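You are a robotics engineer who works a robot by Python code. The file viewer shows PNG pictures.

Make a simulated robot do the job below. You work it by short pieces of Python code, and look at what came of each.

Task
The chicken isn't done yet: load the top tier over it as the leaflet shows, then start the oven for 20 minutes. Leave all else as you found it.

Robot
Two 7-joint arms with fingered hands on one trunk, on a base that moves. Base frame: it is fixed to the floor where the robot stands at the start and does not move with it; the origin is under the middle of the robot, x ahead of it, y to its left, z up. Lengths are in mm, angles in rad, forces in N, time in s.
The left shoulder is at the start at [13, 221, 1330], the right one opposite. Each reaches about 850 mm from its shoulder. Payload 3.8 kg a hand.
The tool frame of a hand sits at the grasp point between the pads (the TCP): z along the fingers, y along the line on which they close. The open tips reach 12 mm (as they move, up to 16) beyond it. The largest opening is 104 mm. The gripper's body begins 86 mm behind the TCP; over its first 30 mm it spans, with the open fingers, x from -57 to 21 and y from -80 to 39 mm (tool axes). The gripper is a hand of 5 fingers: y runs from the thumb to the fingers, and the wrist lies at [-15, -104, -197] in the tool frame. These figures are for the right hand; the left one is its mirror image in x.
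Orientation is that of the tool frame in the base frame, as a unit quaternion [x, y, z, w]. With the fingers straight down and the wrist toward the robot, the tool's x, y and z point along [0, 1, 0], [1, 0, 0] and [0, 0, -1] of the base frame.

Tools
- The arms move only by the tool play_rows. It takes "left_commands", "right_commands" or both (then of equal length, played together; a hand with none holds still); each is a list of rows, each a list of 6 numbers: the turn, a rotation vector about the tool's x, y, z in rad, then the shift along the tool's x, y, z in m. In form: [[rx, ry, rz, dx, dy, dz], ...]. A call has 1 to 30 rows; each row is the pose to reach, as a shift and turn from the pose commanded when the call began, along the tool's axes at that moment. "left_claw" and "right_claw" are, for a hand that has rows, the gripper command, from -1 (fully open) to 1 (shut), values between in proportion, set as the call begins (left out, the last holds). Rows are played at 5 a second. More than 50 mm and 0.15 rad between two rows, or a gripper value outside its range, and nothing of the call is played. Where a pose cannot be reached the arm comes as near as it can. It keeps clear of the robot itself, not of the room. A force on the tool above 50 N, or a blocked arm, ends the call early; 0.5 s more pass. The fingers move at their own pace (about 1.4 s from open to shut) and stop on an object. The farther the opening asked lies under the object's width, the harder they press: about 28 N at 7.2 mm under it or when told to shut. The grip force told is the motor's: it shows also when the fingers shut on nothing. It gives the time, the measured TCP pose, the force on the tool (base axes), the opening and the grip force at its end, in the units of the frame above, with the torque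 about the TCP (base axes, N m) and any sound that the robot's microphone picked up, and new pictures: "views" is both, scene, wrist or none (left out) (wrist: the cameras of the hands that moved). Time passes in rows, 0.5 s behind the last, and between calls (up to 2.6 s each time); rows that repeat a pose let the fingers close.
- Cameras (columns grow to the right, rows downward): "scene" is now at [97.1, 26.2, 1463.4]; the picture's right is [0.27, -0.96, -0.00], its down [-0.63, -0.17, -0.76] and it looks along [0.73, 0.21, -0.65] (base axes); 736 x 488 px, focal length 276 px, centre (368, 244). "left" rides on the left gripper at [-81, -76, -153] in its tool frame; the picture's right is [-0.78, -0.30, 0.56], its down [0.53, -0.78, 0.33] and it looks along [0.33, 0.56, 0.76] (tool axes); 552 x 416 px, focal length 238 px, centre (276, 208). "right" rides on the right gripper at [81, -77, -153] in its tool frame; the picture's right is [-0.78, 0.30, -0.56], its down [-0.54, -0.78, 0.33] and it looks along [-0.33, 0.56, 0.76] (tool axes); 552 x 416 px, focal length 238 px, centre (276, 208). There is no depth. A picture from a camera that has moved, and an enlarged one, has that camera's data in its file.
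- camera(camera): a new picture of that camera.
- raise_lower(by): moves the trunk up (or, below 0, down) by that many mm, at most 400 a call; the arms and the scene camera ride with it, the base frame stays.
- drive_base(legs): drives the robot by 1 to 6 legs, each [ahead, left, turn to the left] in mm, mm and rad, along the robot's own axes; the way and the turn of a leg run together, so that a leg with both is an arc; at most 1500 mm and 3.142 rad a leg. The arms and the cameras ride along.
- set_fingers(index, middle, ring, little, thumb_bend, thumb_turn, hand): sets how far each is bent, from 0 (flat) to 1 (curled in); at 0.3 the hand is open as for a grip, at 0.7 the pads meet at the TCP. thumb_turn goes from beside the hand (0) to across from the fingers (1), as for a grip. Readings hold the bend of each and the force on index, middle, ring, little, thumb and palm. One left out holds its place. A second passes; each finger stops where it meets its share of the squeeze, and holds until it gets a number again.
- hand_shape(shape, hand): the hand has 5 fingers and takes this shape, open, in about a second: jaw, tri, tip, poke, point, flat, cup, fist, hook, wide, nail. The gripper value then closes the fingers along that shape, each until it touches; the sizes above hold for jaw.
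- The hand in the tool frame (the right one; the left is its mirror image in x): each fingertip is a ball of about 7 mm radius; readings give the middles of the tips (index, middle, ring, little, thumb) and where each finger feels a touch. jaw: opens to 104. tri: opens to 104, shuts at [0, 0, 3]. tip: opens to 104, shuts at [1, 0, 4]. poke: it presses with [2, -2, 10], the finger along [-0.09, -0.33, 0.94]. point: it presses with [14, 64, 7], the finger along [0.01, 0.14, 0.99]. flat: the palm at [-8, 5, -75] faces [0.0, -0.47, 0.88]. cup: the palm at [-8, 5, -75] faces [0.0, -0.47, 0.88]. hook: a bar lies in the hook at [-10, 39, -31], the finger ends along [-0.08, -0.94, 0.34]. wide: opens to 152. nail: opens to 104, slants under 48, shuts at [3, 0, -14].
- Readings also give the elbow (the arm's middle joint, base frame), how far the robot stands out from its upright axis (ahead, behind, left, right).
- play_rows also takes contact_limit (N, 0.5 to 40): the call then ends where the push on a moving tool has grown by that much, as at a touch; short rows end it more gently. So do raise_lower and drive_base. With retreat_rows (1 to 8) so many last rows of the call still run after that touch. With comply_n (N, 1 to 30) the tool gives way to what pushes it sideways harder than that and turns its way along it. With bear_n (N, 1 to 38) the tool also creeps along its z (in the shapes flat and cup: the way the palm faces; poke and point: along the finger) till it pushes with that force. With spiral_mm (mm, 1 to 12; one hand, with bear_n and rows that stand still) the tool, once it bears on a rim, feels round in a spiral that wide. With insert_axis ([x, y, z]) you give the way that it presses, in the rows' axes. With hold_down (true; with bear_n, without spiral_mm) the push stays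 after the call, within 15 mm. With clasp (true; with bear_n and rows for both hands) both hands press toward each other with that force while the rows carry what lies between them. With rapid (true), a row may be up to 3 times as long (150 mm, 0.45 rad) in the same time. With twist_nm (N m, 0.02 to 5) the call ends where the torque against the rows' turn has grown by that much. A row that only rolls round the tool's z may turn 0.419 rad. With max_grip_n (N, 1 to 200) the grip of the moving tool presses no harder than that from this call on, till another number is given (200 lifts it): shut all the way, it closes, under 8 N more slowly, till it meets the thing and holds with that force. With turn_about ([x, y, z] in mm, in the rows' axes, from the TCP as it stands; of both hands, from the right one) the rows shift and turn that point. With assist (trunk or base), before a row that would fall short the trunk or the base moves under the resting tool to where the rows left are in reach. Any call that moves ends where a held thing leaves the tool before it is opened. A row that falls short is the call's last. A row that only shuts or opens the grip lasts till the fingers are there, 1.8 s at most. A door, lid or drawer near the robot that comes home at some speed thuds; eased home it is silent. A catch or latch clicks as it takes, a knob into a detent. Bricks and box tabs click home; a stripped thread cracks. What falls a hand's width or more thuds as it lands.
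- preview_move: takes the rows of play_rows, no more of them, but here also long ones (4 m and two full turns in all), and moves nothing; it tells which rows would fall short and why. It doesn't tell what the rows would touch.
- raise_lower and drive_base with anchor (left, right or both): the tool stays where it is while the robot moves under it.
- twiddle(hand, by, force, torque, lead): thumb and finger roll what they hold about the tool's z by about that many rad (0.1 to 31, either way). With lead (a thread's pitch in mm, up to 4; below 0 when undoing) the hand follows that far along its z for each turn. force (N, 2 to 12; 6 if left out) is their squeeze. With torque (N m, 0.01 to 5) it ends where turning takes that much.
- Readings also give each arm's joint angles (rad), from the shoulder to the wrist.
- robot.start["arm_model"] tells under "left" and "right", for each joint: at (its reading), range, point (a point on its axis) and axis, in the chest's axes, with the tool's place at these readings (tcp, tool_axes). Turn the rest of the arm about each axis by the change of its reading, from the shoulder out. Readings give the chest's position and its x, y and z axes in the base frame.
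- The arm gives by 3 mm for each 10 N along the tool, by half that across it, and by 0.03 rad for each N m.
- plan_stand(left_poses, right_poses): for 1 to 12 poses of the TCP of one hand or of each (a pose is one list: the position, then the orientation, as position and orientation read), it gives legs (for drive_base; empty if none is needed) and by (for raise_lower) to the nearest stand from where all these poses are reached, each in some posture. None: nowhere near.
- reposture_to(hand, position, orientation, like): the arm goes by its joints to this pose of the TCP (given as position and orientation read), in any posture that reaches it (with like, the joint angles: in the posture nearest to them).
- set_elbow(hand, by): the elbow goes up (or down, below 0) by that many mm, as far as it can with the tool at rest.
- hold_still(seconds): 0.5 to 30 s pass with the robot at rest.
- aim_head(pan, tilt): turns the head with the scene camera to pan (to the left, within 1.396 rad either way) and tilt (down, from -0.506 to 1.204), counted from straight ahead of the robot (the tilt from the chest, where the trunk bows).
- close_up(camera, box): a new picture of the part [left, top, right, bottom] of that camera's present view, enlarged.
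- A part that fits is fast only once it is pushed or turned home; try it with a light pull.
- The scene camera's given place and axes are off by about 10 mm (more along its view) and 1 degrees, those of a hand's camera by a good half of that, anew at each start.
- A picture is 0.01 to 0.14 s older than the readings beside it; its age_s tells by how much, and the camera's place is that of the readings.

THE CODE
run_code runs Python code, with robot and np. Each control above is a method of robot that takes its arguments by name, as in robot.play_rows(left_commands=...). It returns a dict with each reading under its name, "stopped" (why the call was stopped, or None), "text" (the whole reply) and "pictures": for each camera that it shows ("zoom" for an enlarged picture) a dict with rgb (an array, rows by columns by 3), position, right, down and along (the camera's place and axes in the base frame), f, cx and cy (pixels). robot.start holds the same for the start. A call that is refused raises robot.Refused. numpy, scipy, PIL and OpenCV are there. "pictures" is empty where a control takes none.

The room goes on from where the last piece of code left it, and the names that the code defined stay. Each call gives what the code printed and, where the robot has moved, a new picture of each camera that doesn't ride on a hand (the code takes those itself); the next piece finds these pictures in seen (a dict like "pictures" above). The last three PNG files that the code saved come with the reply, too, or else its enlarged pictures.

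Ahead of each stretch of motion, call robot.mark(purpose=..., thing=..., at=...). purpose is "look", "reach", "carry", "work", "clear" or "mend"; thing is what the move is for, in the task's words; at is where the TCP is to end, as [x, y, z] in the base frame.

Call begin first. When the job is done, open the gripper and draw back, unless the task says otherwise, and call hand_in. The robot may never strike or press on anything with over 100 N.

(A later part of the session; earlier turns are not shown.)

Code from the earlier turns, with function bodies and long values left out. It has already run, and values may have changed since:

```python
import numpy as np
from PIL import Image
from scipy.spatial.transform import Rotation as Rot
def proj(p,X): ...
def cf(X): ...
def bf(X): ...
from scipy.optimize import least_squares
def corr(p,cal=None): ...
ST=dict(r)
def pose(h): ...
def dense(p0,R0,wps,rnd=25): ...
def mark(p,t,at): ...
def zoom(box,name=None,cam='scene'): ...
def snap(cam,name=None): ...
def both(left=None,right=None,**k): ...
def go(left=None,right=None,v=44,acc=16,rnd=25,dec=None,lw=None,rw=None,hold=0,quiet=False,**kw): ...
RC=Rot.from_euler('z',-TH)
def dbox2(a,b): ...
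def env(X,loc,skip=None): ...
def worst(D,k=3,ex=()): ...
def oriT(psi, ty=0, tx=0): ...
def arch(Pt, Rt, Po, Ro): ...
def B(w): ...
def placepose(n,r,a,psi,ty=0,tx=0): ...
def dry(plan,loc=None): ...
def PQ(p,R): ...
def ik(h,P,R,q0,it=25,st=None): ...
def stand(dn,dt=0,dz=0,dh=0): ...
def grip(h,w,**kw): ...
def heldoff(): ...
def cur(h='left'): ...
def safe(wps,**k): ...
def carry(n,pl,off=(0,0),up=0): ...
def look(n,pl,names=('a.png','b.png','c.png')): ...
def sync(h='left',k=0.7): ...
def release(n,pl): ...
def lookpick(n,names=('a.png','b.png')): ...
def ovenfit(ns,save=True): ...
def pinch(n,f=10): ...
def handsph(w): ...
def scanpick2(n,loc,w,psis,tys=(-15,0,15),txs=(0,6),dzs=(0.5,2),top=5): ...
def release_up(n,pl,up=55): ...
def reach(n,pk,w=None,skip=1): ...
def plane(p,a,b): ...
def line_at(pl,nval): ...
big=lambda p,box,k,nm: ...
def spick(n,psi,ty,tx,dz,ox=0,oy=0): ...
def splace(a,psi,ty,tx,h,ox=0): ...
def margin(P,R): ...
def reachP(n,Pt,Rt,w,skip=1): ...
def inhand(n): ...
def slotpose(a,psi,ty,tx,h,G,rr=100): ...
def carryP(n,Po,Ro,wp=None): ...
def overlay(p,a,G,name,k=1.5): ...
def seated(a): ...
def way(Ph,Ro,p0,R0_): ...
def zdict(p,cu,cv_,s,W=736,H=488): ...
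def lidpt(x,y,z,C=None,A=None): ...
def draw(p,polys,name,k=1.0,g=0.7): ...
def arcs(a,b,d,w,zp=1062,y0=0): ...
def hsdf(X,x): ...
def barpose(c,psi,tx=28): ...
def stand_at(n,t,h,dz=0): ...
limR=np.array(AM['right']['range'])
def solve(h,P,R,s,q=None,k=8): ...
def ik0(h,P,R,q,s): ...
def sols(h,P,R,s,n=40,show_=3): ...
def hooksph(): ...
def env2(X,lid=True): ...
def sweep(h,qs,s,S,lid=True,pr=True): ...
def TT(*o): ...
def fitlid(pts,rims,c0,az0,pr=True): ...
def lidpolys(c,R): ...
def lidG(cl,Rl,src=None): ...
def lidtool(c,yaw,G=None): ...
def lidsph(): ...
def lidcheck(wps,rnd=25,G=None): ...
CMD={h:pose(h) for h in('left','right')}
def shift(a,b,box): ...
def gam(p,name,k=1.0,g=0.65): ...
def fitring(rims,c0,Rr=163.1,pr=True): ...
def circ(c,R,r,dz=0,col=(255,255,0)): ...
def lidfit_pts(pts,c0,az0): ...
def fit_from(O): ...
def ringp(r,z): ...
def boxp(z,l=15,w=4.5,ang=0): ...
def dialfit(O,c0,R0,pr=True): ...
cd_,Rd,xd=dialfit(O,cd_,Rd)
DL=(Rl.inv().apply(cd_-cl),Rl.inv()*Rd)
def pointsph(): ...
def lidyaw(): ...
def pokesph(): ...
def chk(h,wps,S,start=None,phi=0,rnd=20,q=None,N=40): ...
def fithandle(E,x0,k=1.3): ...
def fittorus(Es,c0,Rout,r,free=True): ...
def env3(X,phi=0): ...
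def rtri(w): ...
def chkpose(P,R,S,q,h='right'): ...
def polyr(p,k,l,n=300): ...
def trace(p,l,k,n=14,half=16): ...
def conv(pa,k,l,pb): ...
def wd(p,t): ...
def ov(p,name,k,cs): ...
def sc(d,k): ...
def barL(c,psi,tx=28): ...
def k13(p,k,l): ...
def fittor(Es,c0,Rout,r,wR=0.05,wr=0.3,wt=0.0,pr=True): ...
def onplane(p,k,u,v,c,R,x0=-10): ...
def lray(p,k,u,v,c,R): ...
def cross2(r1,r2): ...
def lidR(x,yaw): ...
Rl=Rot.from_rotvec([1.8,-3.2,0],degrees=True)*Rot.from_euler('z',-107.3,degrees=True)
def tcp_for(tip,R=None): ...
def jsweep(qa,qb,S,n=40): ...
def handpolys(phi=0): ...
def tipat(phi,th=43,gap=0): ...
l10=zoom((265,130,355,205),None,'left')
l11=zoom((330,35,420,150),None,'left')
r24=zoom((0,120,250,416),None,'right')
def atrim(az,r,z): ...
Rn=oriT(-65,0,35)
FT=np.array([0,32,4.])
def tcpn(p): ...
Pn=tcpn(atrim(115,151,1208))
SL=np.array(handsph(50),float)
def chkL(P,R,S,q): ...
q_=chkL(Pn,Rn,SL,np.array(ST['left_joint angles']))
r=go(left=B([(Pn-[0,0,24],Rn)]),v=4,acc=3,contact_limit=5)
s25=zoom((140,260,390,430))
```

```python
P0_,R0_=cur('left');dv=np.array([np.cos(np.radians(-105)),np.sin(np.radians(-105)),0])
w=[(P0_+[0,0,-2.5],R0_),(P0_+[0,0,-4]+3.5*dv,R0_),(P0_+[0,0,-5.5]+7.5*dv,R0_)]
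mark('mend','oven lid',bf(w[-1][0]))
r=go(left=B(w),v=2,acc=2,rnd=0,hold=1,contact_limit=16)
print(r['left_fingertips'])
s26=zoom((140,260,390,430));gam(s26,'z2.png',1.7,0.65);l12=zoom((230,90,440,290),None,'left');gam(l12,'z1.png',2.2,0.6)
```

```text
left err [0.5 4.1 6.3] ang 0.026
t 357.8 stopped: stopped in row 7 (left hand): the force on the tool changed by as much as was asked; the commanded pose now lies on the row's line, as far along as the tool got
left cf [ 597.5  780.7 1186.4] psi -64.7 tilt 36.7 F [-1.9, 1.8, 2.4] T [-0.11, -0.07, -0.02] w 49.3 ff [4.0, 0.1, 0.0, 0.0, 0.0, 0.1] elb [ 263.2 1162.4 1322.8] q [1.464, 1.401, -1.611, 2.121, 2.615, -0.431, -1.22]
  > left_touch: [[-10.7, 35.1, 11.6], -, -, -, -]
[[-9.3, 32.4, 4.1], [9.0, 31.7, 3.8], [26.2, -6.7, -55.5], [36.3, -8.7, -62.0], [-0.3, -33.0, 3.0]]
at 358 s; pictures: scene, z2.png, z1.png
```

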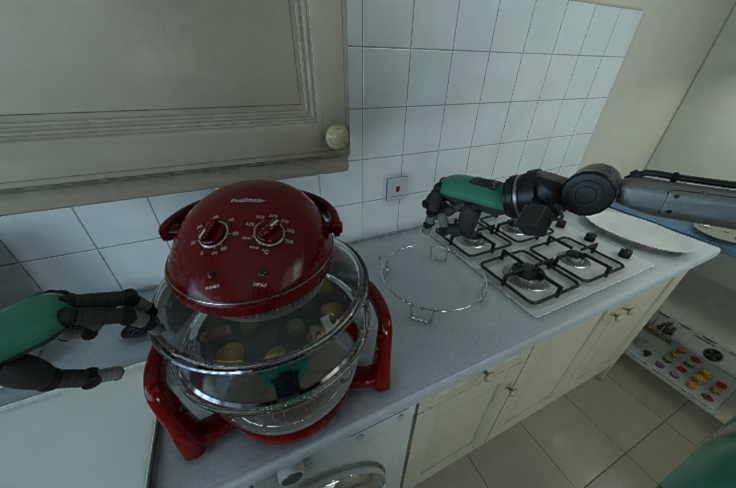

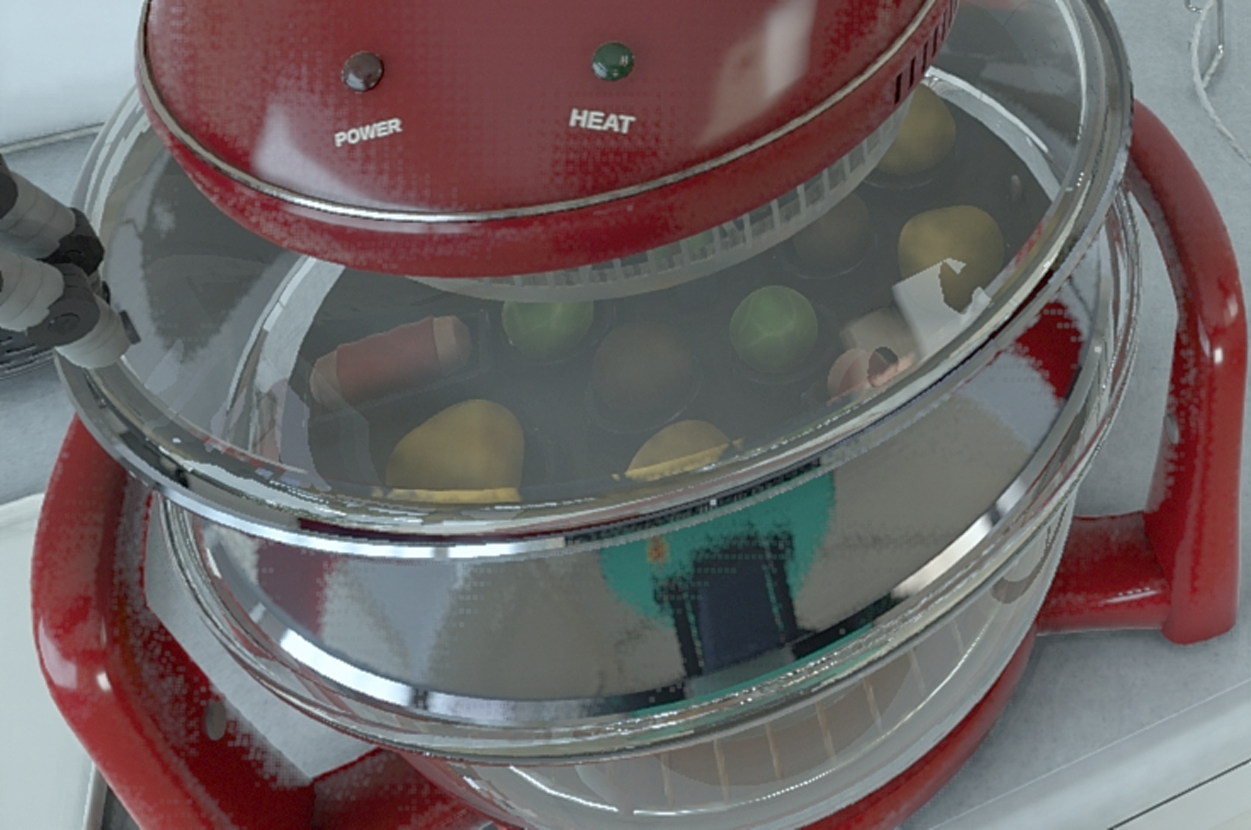

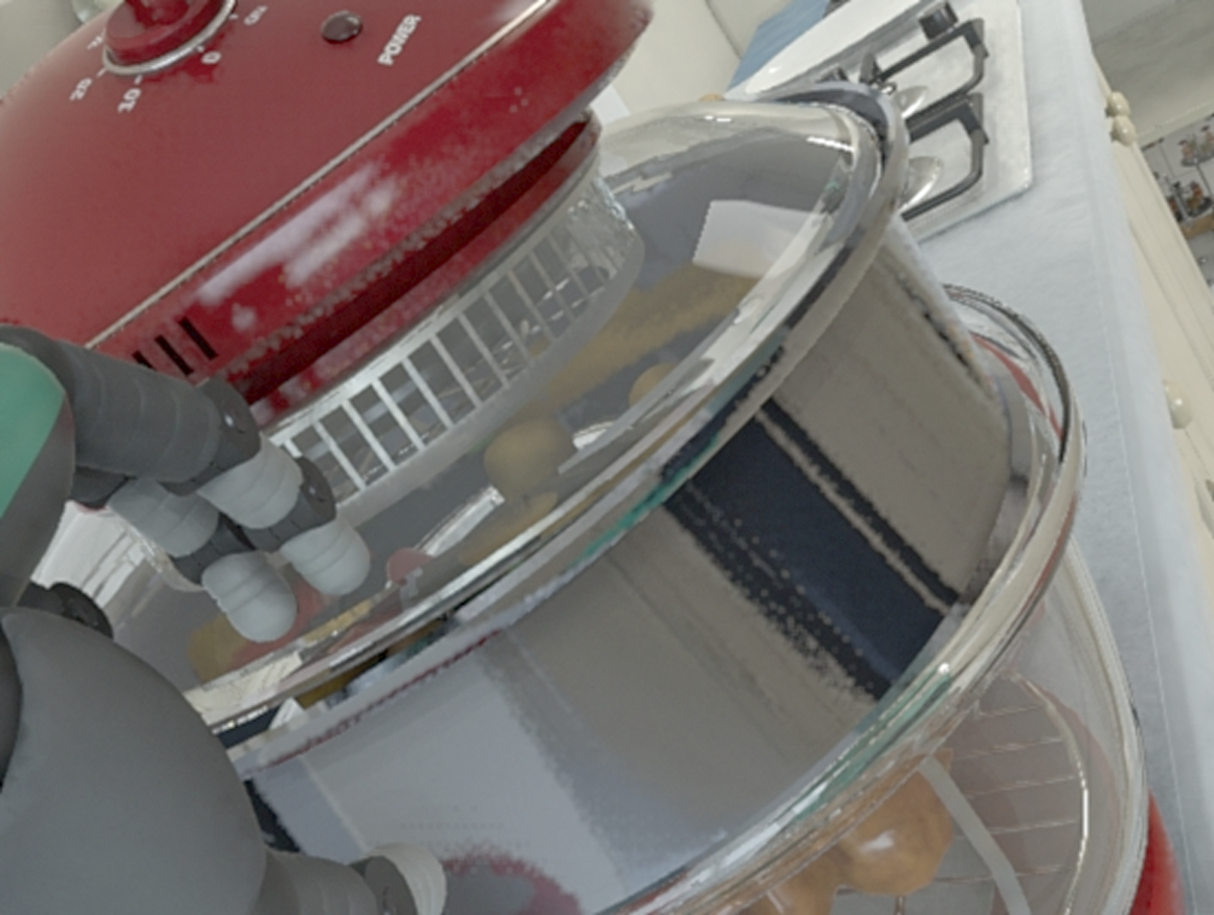

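```python
CMD['left']=pose('left')
Rn=oriT(-70,0,42);dv=np.array([np.cos(np.radians(-85)),np.sin(np.radians(-85)),0])
Pa=tcpn(atrim(120,143,1256));Pb_=Pa+24*dv
q_=chkL(Pa,Rn,SL,np.array(ST['left_joint angles']));chkL(Pa+12*dv,Rn,SL,q_)
P0_,R0_=cur('left')
mark('mend','oven lid',bf(Pa+12*dv))
r=go(left=B([(P0_+[-3,5,25],Rn),(Pa,Rn)]),v=22,acc=8,rnd=8,quiet=True);print(cf(pose('left')[0])-Pa)
r=go(left=B([(Pb_,Rn)]),v=3,acc=3,contact_limit=1.8)
s27=zoom((140,230,390,430));gam(s27,'z2.png',1.7,0.65);pl=snap('left','l.png')
```

```text
dome 5.7 ring 33.6 knob 63.5 handle 66.6 cap 69.9 mg 0.09 e 0 [1.48, 1.38, -1.52, 2.1, 2.77, -0.53, -1.31]
dome -1.9 ring 26.8 knob 52.6 handle 62.3 cap 65.7 mg 0.11 e 0 [1.48, 1.36, -1.53, 2.1, 2.75, -0.49, -1.28]
[-0.3 -1.2 -0.9]
left err [-0.9  1.2 -1.8] ang 0.014
t 361.7 stopped: stopped in row 9 (left hand): the force on the tool changed by as much as was asked; the commanded pose now lies on the row's line, as far along as the tool got
left cf [ 593.8  745.9 1235.8] psi -70.3 tilt 41.3 F [-0.6, 0.9, -0.2] T [-0.02, 0.01, 0.04] w 49.6 ff [0.0, 1.1, 0.0, 0.0, 0.1, 0.1] elb [ 280.3 1156.4 1319.8] q [1.405, 1.332, -1.44, 2.11, 2.658, -0.48, -1.196]
  > left_touch: [-, [9.3, 41.4, 3.6], -, -, -]
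at 362 s; pictures: scene, z2.png, l.png
```

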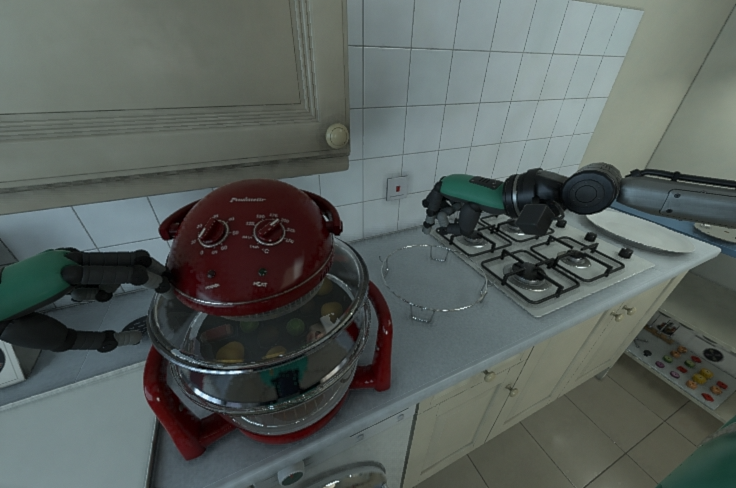

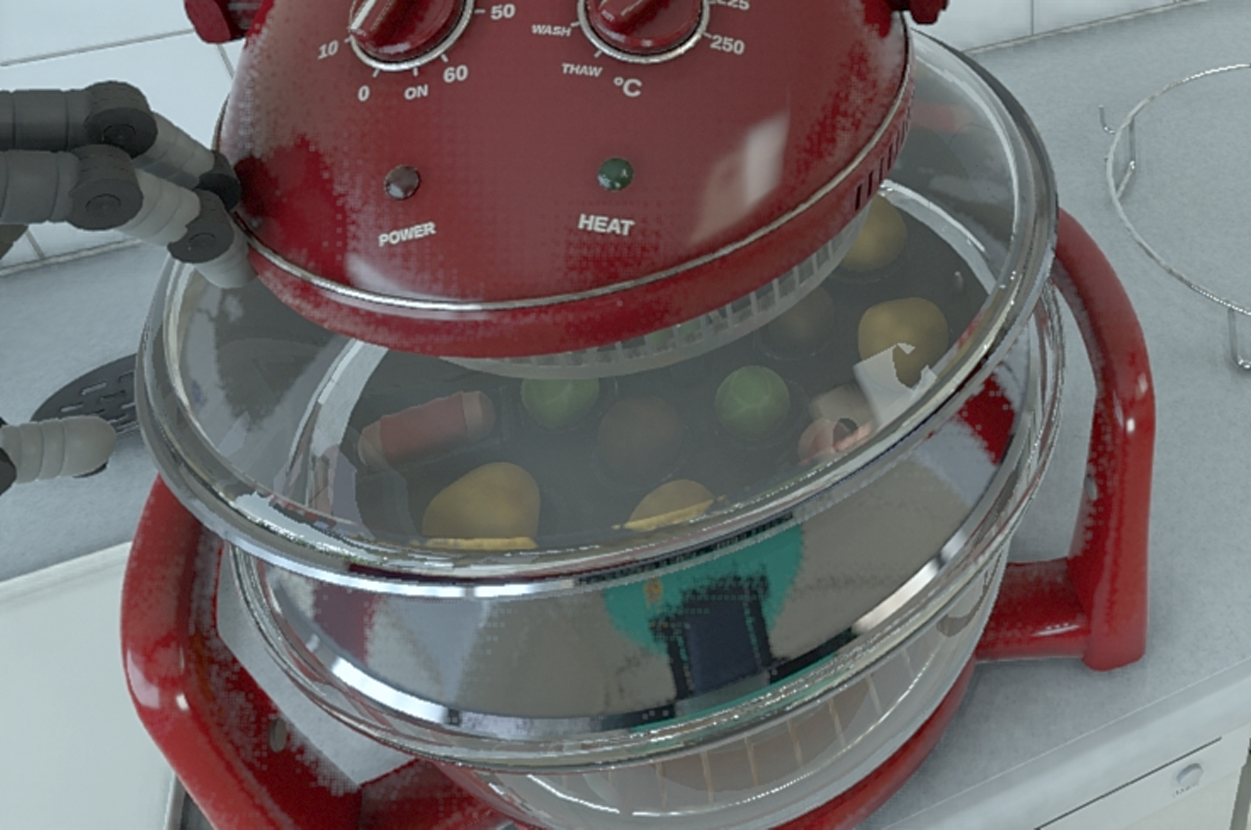

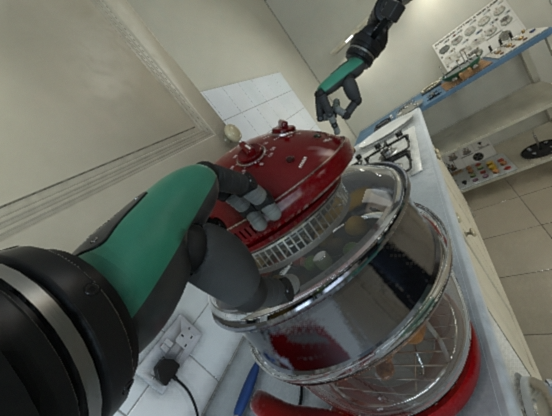

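```python
P0_,R0_=cur('left');dv=np.array([np.cos(np.radians(-98)),np.sin(np.radians(-98)),0])
mark('mend','oven lid',bf(P0_+7*dv))
r=go(left=B([(P0_+7*dv,R0_)]),v=2,acc=2,hold=1,contact_limit=9);print(r['left_fingertips'])
s28=zoom((140,260,390,430));gam(s28,'z2.png',1.7,0.65);l13=zoom((205,140,425,350),None,'left');gam(l13,'z1.png',2.2,0.6)
```

```text
left err [-0.5  4.1  0.8] ang 0.007
t 363.4 stopped: None
left cf [ 592.4  743.1 1236.6] psi -70.1 tilt 41.6 F [-3.9, 5.5, -0.2] T [-0.08, -0.05, 0.0] w 48.4 ff [1.6, 4.6, 0.1, 0.1, 0.0, 0.0] elb [ 285.7 1152.9 1318.3] q [1.408, 1.321, -1.442, 2.117, 2.641, -0.461, -1.176]
  > left_touch: [[-5.5, 35.4, 10.0], [12.8, 35.8, 7.6], -, -, -]
[[-7.6, 30.9, 3.8], [9.0, 29.6, 3.4], [26.2, -6.7, -55.5], [36.3, -8.7, -62.0], [-0.3, -33.0, 3.0]]
at 363 s; pictures: scene, z2.png, z1.png
```

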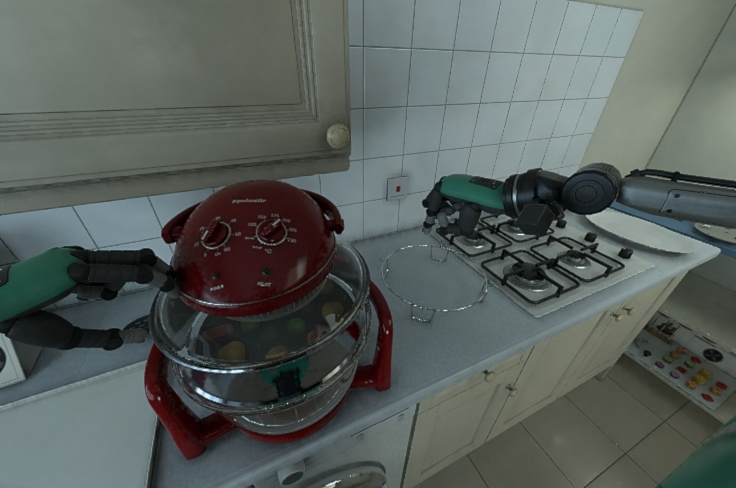

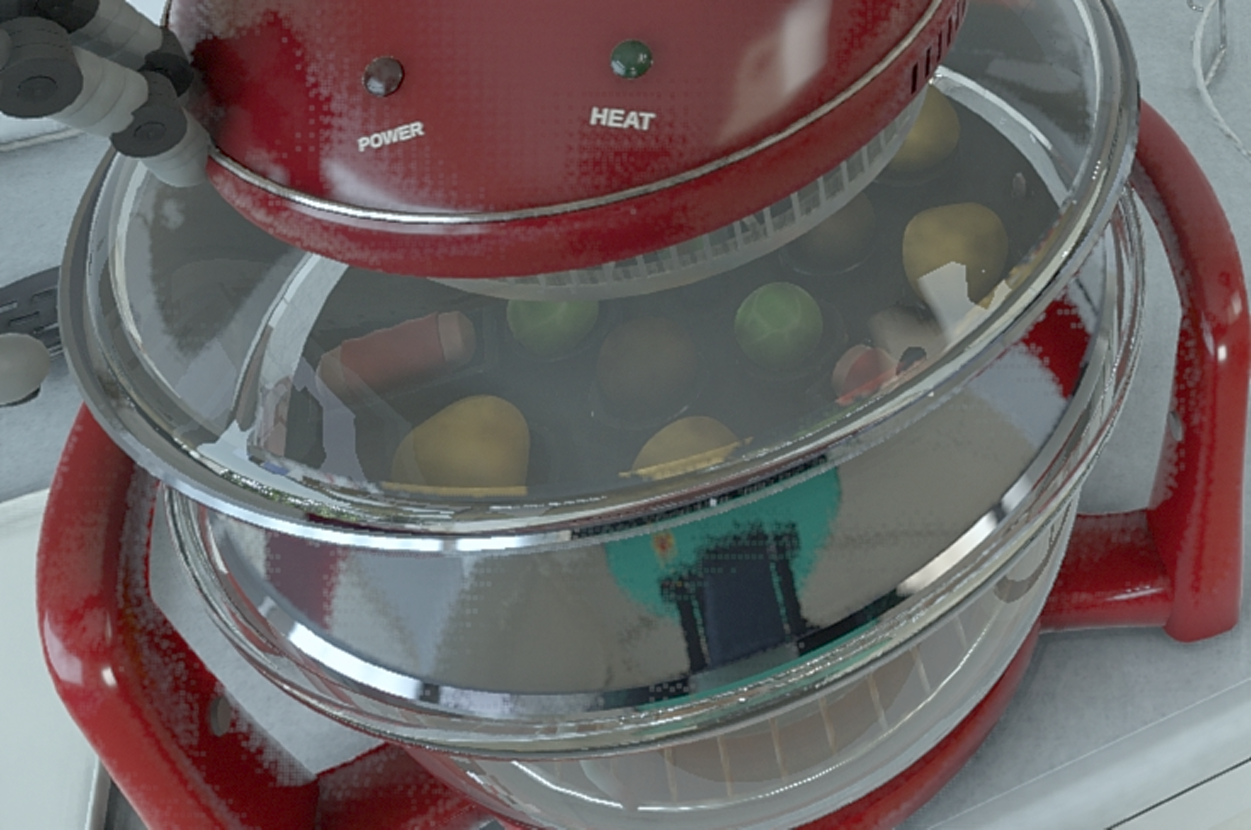

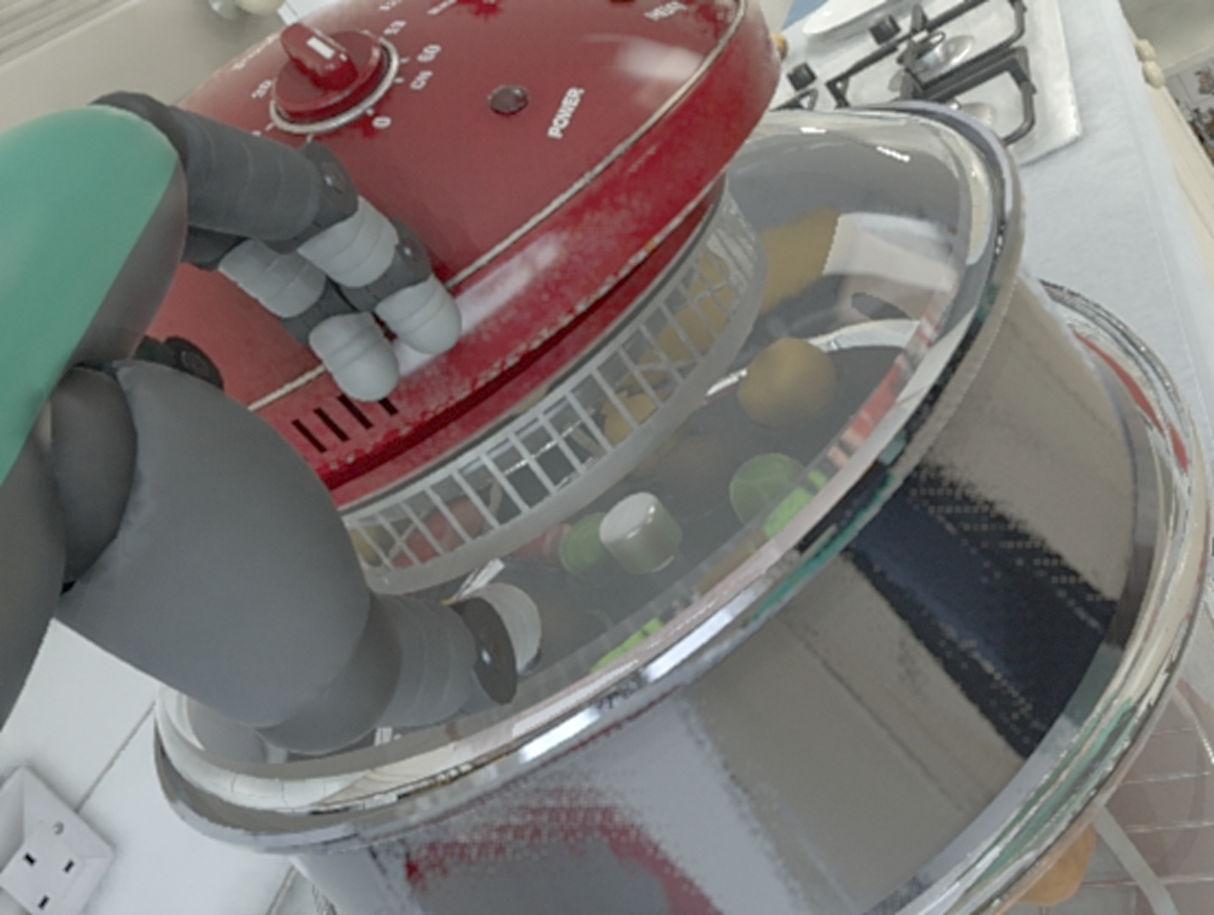

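```python
zs2=zoom((180,205,300,285),'z1.png');zl2=zoom((225,125,305,185),'z2.png','left')
```

```text
at 363 s; pictures: z1.png, z2.png
```

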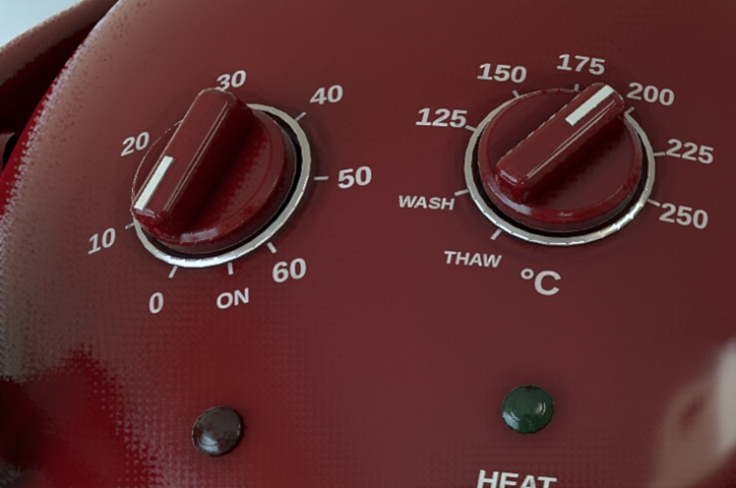

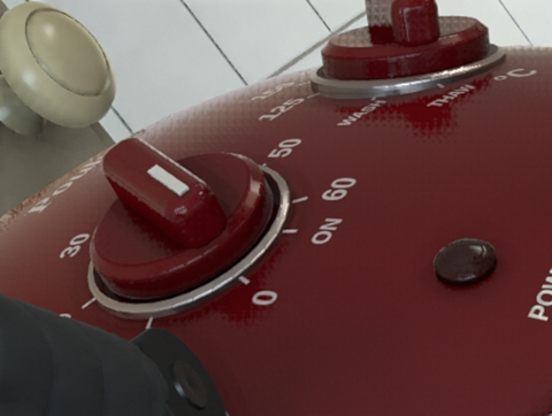

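```python
np.set_printoptions(precision=2,suppress=True)
O2={'pi':[(zs2,168,158),(zl2,152,169)],'po':[(zs2,138,207),(zl2,184,192)],'L0':[(zs2,156,303),(zl2,264,298)],'L10':[(zs2,102,241)],'L20':[(zs2,135,145)],'L30':[(zs2,232,80),(zl2,75,246)],'L40':[(zs2,326,95)],
'L50':[(zs2,355,177),(zl2,285,148)],'L60':[(zs2,289,271),(zl2,339,189)],'t0':[(zs2,171,277),(zl2,248,283)],'t10':[(zs2,126,227),(zl2,148,328)],'t20':[(zl2,82,307)],'t40':[(zs2,305,114)],'t50':[(zs2,328,179)],'t60':[(zs2,275,252),(zl2,305,199)]}
def dialfit2(O,c0,R0,knob=0,free=False,pr=True):
    cams=[];[cams.append(p) for o in O.values() for p,_,_ in o if not any(p is c for c in cams)]
    def model(x):
        R=R0*Rot.from_rotvec(x[3:6]);M={}
        for m in range(0,70,10):
            a=-np.radians(5*m);d=np.array([np.cos(a),np.sin(a),0])
            M['L%d'%m]=x[:3]+R.apply(25.38*d+[0,0,-0.5]);M['t%d'%m]=x[:3]+R.apply(20.03*d)
        Rk=R*Rot.from_euler('z',-x[6],degrees=True)
        M['pi']=x[:3]+Rk.apply([2.61,0,15.58]);M['po']=x[:3]+Rk.apply([13.2,0,15.58]);return M
    def f(x):
        M=model(x);o=[]
        for k,l in O.items():
            for p,u,v in l:
                q=corr(p);X=bf(M[k]);i=[p is c for c in cams].index(True)
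                o+=list((proj(q,X)-[u,v])*np.linalg.norm(X-q['position'])/q['f']+x[7+2*i:9+2*i])
        return np.r_[o,[ (0.1 if cams[i//2]['cam']=='scene' else 0.3)*x[7+i] for i in range(2*len(cams))]]
    s=least_squares(f,np.r_[c0,0,0,0,knob,np.zeros(2*len(cams))],loss='soft_l1',f_scale=0.5)
    R=R0*Rot.from_rotvec(s.x[3:6])
    if pr: print('c',s.x[:3],'knob deg %.1f = %.1f min'%(s.x[6],s.x[6]/5),'axis',R.apply([0,0,1]),'zero dir',R.apply([1,0,0]),'offs',s.x[7:],'rms %.2f'%np.sqrt((s.fun**2).mean()))
    return s.x[:3],R,s.x[6]
cd_,Rd,k0=dialfit2(O2,cd_,Rd)
def dialpose(ang,h,c=None,R=None,lean=0):
    c=cd_ if c is None else c;R=Rd if R is None else R
    Rk=R*Rot.from_euler('z',-ang,degrees=True);z=-Rk.apply([0,0,1]);y=-Rk.apply([0,1,0])
    Rc=Rot.from_matrix(np.c_[np.cross(y,z),y,z]);return c+R.apply([0,0,h]),RC.inv()*Rc
print('y at 0',(RC*dialpose(0,15)[1]).apply([0,1,0]),'at 100',(RC*dialpose(100,15)[1]).apply([0,1,0]))
cl=cd_-Rl.apply(DL[0]);print(cl)
S10=np.array(handsph(10),float);q_=np.array([2.0,0.5,-1.65,1.9,0.9,-1.1,1.35])
for ang in(100,75,50,25,0): print(ang,end=' ');q_=chkL(*dialpose(ang,16),S10,q_)
```

```text
c [ 617.11  662.62 1304.17] knob deg 0.7 = 0.1 min axis [-0.41  0.31  0.86] zero dir [-0.63  0.59 -0.51] offs [-0.07  2.25 -0.26 -0.15] rms 0.22
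y at 0 [0.66 0.75 0.05] at 100 [ 0.5  -0.71  0.5 ]
[ 673.34  617.78 1186.53]
100 dome -13.0 knob -9.4 handle 64.4 cap 74.4 ring 118.3 mg 0.28 e 0 [2.06, 1.0, -1.73, 2.23, 1.21, -0.59, 0.64]
75 dome -13.7 knob -8.9 cap 69.3 handle 71.7 ring 118.1 mg 0.19 e 0 [2.03, 0.93, -1.67, 2.32, 0.89, -0.92, 1.32]
50 dome -14.1 knob -8.5 handle 63.4 cap 66.5 ring 119.4 mg 0.20 e 0 [2.02, 0.78, -1.62, 2.31, 0.87, -1.29, 1.77]
25 dome -13.9 knob -8.2 handle 62.4 cap 64.7 ring 121.9 mg 0.30 e 0 [2.02, 0.62, -1.56, 2.21, 1.0, -1.61, 2.15]
0 dome -13.2 knob -8.0 handle 56.3 cap 65.7 ring 122.9 mg 0.17 e 0 [1.99, 0.47, -1.5, 2.05, 1.17, -1.84, 2.48]
at 363 s; pictures: none, as the robot has not moved
```

```python
np.set_printoptions(precision=1,suppress=True)
CMD['left']=(bf(P0_+7*dv),R0_)
wD=[([586,760,1268],oriT(-66,0,38)),(dialpose(100,55)[0]+[-12,35,-8],dialpose(95,55)[1]),dialpose(45,58),dialpose(0,42)]
q_=chk('left',wD,np.array(handsph(36),float),start=(bf(cf(pose('left')[0])+[0,5,2]),pose('left')[1]),phi=90,rnd=14,N=80)
c_=both(left=B(wD),v=44,acc=12,rnd=14);print(len(c_['left_commands']));print(robot.preview_move(**c_)['text'][:400])
c2_=both(left=B(wD+[dialpose(0,17)]+[dialpose(a,17) for a in(25,50,75,102)]),v=49,acc=49,rnd=0);n_=len(c2_['left_commands']);print(n_)
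rows=c2_['left_commands'][1::2]+[c2_['left_commands'][-1]];print(robot.preview_move(left_commands=rows)['text'][:400])
```

```text
dome -1.6 glass 3.9 knob 18.0 handle 61.2 cap 66.0 mg 0.13 e 0.5 [2.04, 0.5, -1.47, 2.07, 1.23, -1.86, 2.46]
20
every row is in reach
left fingertips at the last pose, as now bent (base frame): [[406.0, 843.0, 1343.0], [392.0, 849.0, 1335.0], [336.0, 832.0, 1375.0], [324.0, 836.0, 1376.0], [372.0, 788.0, 1337.0]]
29
every row is in reach
left fingertips at the last pose, as now bent (base frame): [[415.0, 790.0, 1330.0], [423.0, 804.0, 1333.0], [380.0, 848.0, 1367.0], [382.0, 859.0, 1375.0], [376.0, 832.0, 1301.0]]
at 363 s; pictures: scene
```

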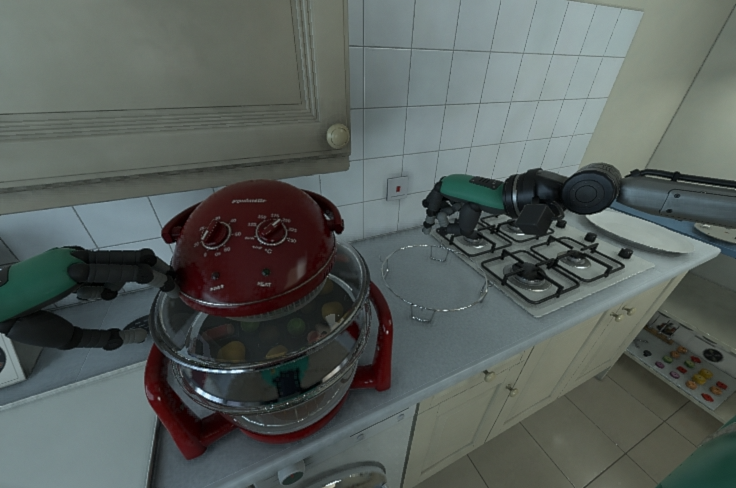

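```python
X,R=dense(*CMD['left'],B(wD),14);S36=np.array(handsph(40),float);prof=[]
for i in np.linspace(0,len(X)-1,24).astype(int):
    D=env3(cf(X[i])+(RC*R[i]).apply(S36[:,:3]),90);prof.append(round(min((D[k]-S36[:,3]).min() for k in('dome','knob','cup'))))
print(prof);assert min(prof[2:])>5
mark('reach','oven timer',bf(wD[-1][0]))
r=go(left=B(wD),v=44,acc=12,rnd=14,lw=22,hold=1,max_grip_n=20)
print(r['left_fingertips'])
pl=snap('left','l.png');zl3=zoom((215,190,355,330),None,'left');gam(zl3,'z1.png',2,0.6);zs3=zoom((180,205,300,285));gam(zs3,'z2.png',1.5,0.7)
```

```text
[-8, 2, 7, 11, 19, 28, 30, 30, 29, 28, 27, 26, 25, 25, 24, 24, 22, 21, 20, 18, 17, 16, 14, 13]
left err [0.7 1.3 1.2] ang 0.004
t 367.9 stopped: None
left cf [ 600.4  676.8 1341.4] psi 48.5 tilt 31.0 F [0.4, 0.2, 1.0] T [0.04, -0.02, 0.0] w 21.7 ff [0.0, 0.0, 0.1, 0.0, 0.1, 0.0] elb [ 419.3  997.9 1467.1] q [2.087, 0.504, -1.517, 2.066, 1.264, -1.819, 2.477]
[[-8.6, 17.9, 4.0], [8.8, 18.0, 3.8], [26.2, -6.7, -55.5], [36.3, -8.7, -62.0], [-0.1, -18.7, 2.5]]
at 368 s; pictures: scene, l.png, z1.png, z2.png
```

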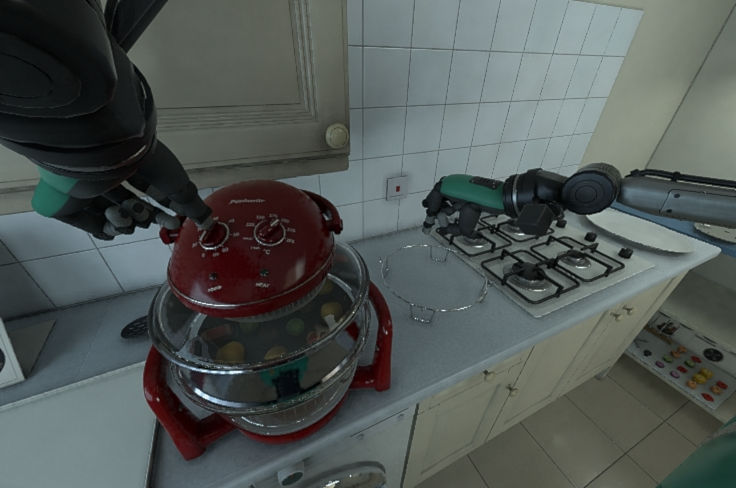

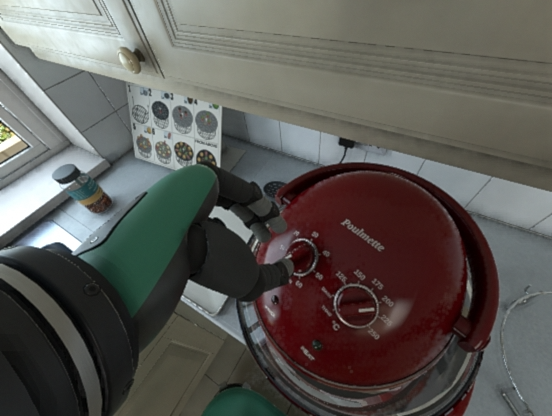

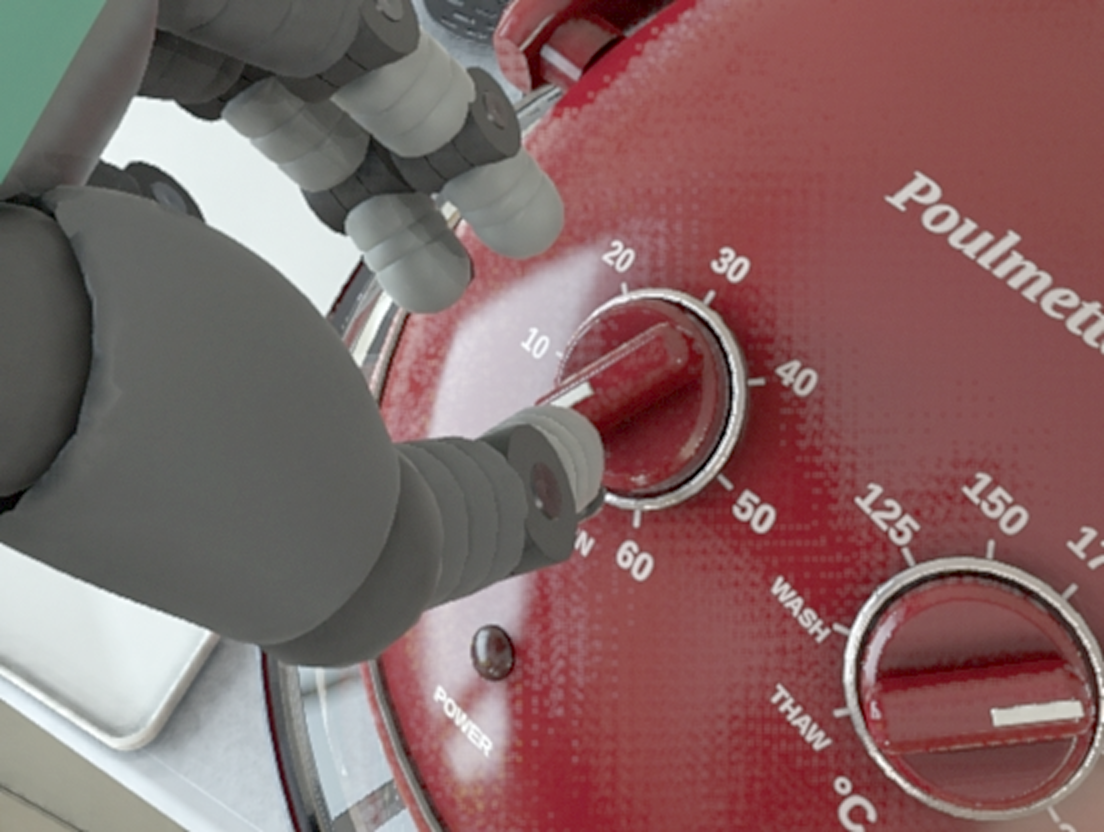

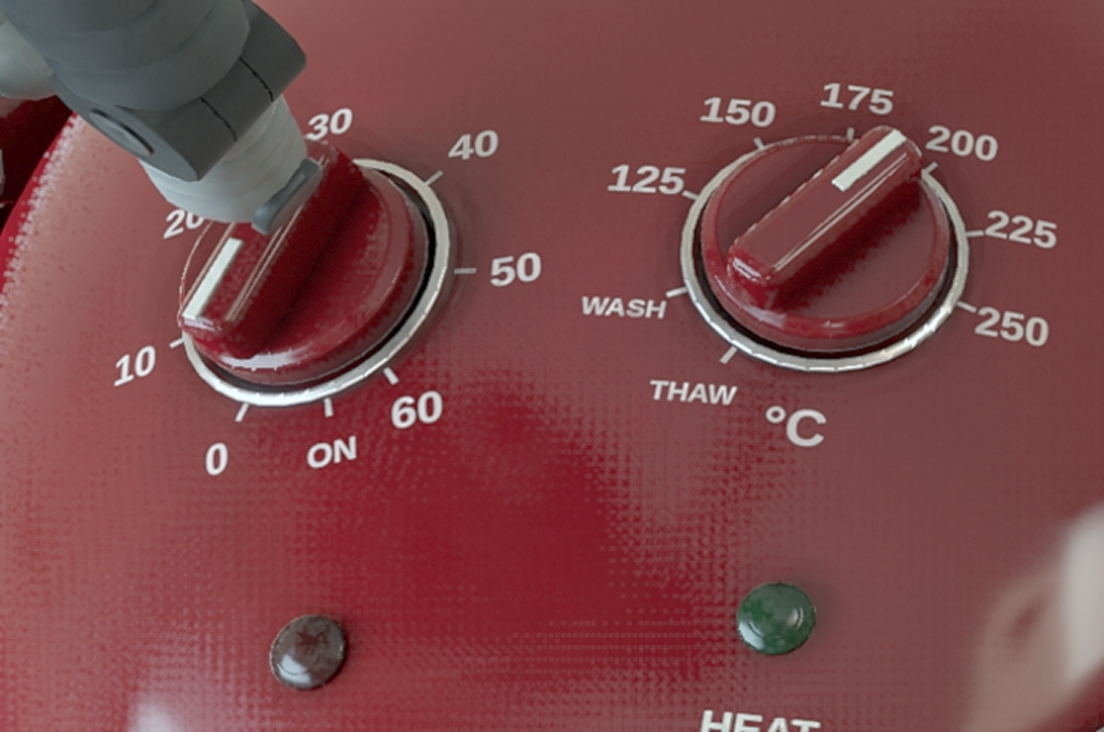

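```python
np.set_printoptions(precision=2,suppress=True)
def hv(p,k,d): return {n:[(p,u/k,v/k)] for n,(u,v) in d.items()}
def merge(*ds):
    o={}
    for d in ds:
        for n,l in d.items(): o.setdefault(n,[]).extend(l)
    return o
O3=merge(hv(zl3,2,dict(L10=(535,344),L20=(619,257),L30=(730,266),L40=(797,380),L50=(754,515),L60=(635,561),t20=(622,283),t30=(714,291),t40=(764,381),t50=(732,489),t60=(637,526),pi=(589,388))),
 hv(zs3,1.5,dict(L0=(216,459),L10=(135,366),L30=(330,124),L40=(474,145),L50=(516,269),L60=(416,411),t0=(238,420),t10=(170,347),t40=(442,173),t50=(475,270),t60=(396,382),pi=(235,241),po=(189,316))))
cd_,Rd,k0=dialfit2(O3,cd_,Rd)
P,R=pose('left')
for tp in np.array(ST['left_fingertips'])[[0,1,4]]: print(proj(corr(zl3),P+R.apply(tp))*2)
print('dial top in tool',R.inv().apply(bf(cd_+Rd.apply([0,0,15.6]))-P),'cmd err',cf(P)-cf(CMD['left'][0]))
draw(zl3,[(ringp(17,1),(0,255,0)),(boxp(15.3,14,4),(255,255,0))]+[([cf(P+R.apply(tp+7*np.array([np.cos(t)*.78+np.sin(t)*.53,np.cos(t)*.3-np.sin(t)*.78,-np.cos(t)*.56+np.sin(t)*.33]))) for t in np.linspace(0,6.3,30)],(0,255,255)) for tp in np.array(ST['left_fingertips'])[[0,1,4]]],'z1.png',2)
```

```text
c [ 614.73  660.44 1305.39] knob deg 0.0 = 0.0 min axis [-0.41  0.31  0.86] zero dir [-0.63  0.59 -0.51] offs [ 0.76 -0.18 -2.87  2.53] rms 0.22
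[516.19 194.87]
[425.97 252.56]
[544.16 444.61]
dial top in tool [-0.11 -4.59 26.21] cmd err [0.72 1.3  1.24]
at 368 s; pictures: z1.png
```

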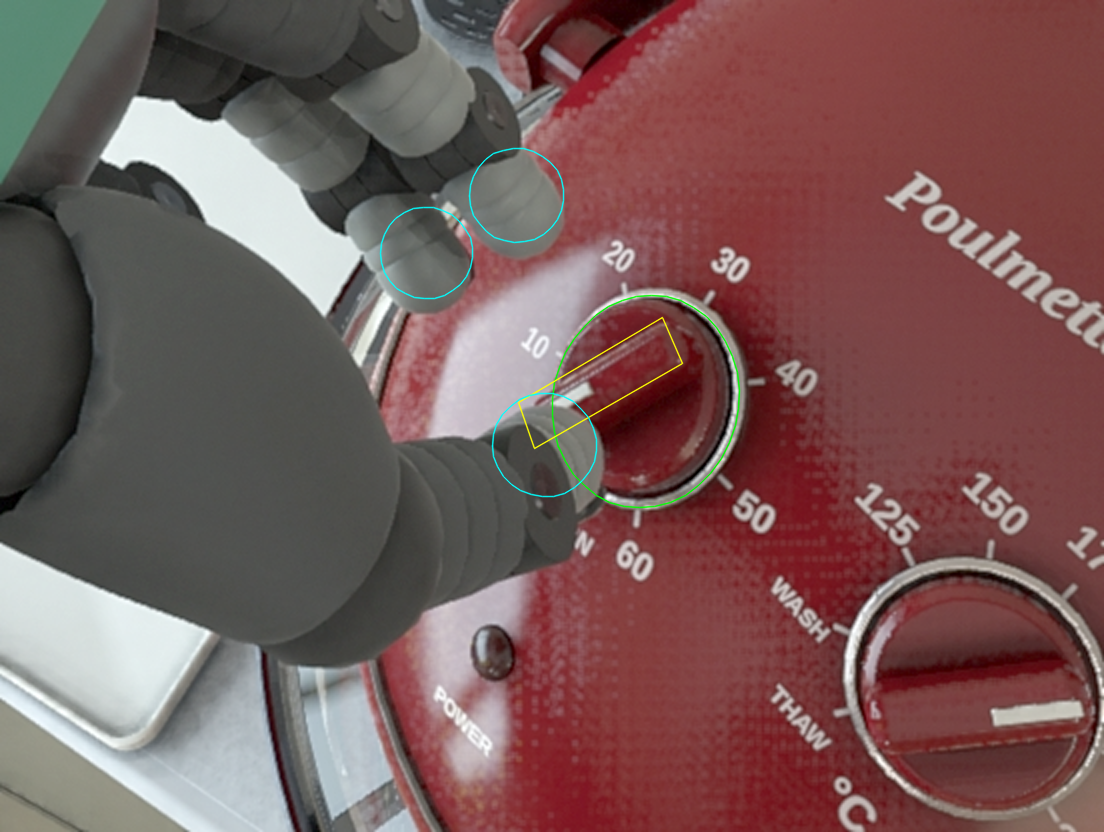

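```python
pl=robot.camera(camera='left')['pictures']['left'];pl['cam']='left'
Image.fromarray(pl['rgb']).resize((1104,832),Image.LANCZOS).save('l.png')
z=zoom((170,180,310,290),'z.png')
print(ST.get('left_fingertips'), [k for k in ST if 'left' in k])
c_use=np.array([616,661.7,1305.])
P,R=pose('left')
for nm,c in (('cd',cd_),('use',c_use)):
    print(nm,R.inv().apply(bf(c+Rd.apply([0,0,15.6]))-P))
```

```text
[[-8.6, 17.9, 4.0], [8.8, 18.0, 3.8], [26.2, -6.7, -55.5], [36.3, -8.7, -62.0], [-0.1, -18.7, 2.5]] ['left_position', 'left_orientation', 'left_ft_force', 'left_wrist_torque', 'left_grip_width', 'left_gripper_force', 'left_shape', 'left_bend', 'left_finger forces', 'left_fingertips', 'left_joint angles', 'left_elbow', "left joints allow a turn about the tool's z of", 'trunk travel left (down, up)']
cd [-0.11 -4.59 26.21]
use [ 0.04 -2.82 26.68]
at 368 s; pictures: l.png, z.png
```

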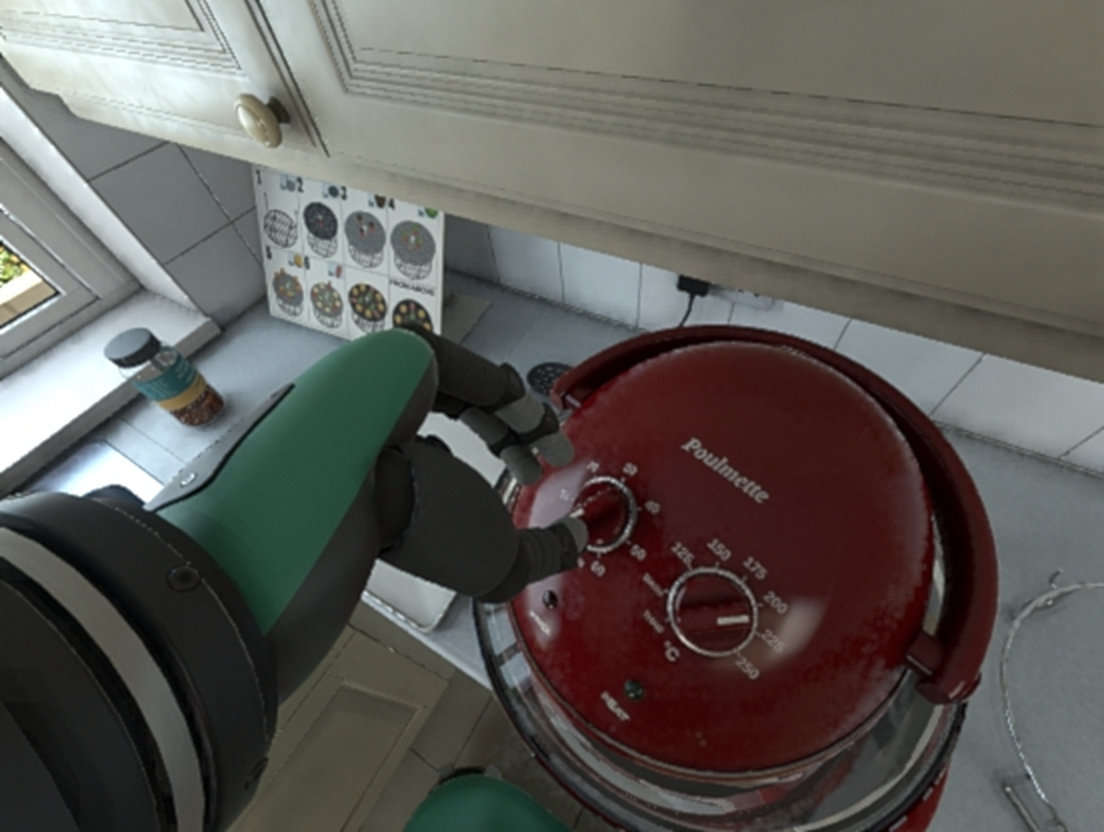

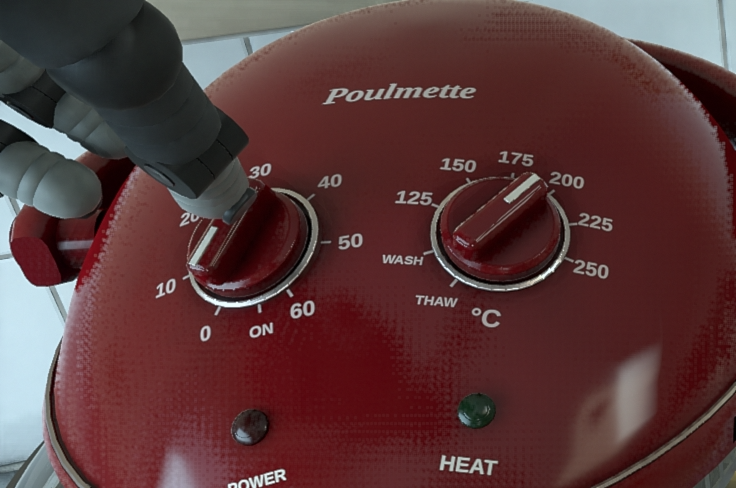

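```python
cd_=c_use.copy()
off=cf(pose('left')[0]-CMD['left'][0]);print(off)
p,R=dialpose(0,17.3);p=p-off
mark('reach','timer knob',bf(p))
r=go(left=B([(p,R)]),v=10,acc=5,contact_limit=4,views='wrist')
P,Rm=pose('left')
print(Rm.inv().apply(bf(cd_+Rd.apply([0,0,15.6]))-P), r['left_finger forces'])
z=zoom((170,180,310,290),'z.png')
zl=zoom((230,200,350,300),'l.png','left')
```

```text
[0.72 1.3  1.24]
left err [ 0.19  2.85 -0.01] ang 0.003
t 369.6 stopped: None
left cf [ 608.33  668.54 1318.6 ] psi 48.5 tilt 31.0 F [0.0, 0.3, 0.5] T [-0.01, 0.03, -0.01] w 21.7 ff [0.0, 0.1, 0.0, 0.0, 0.1, 0.0] elb [ 430.12  988.89 1459.8 ] q [2.049, 0.476, -1.552, 2.054, 1.213, -1.794, 2.503]
[-1.87 -0.75  1.33] [0.0, 0.1, 0.0, 0.0, 0.1, 0.0]
at 370 s; pictures: scene, z.png, l.png
```

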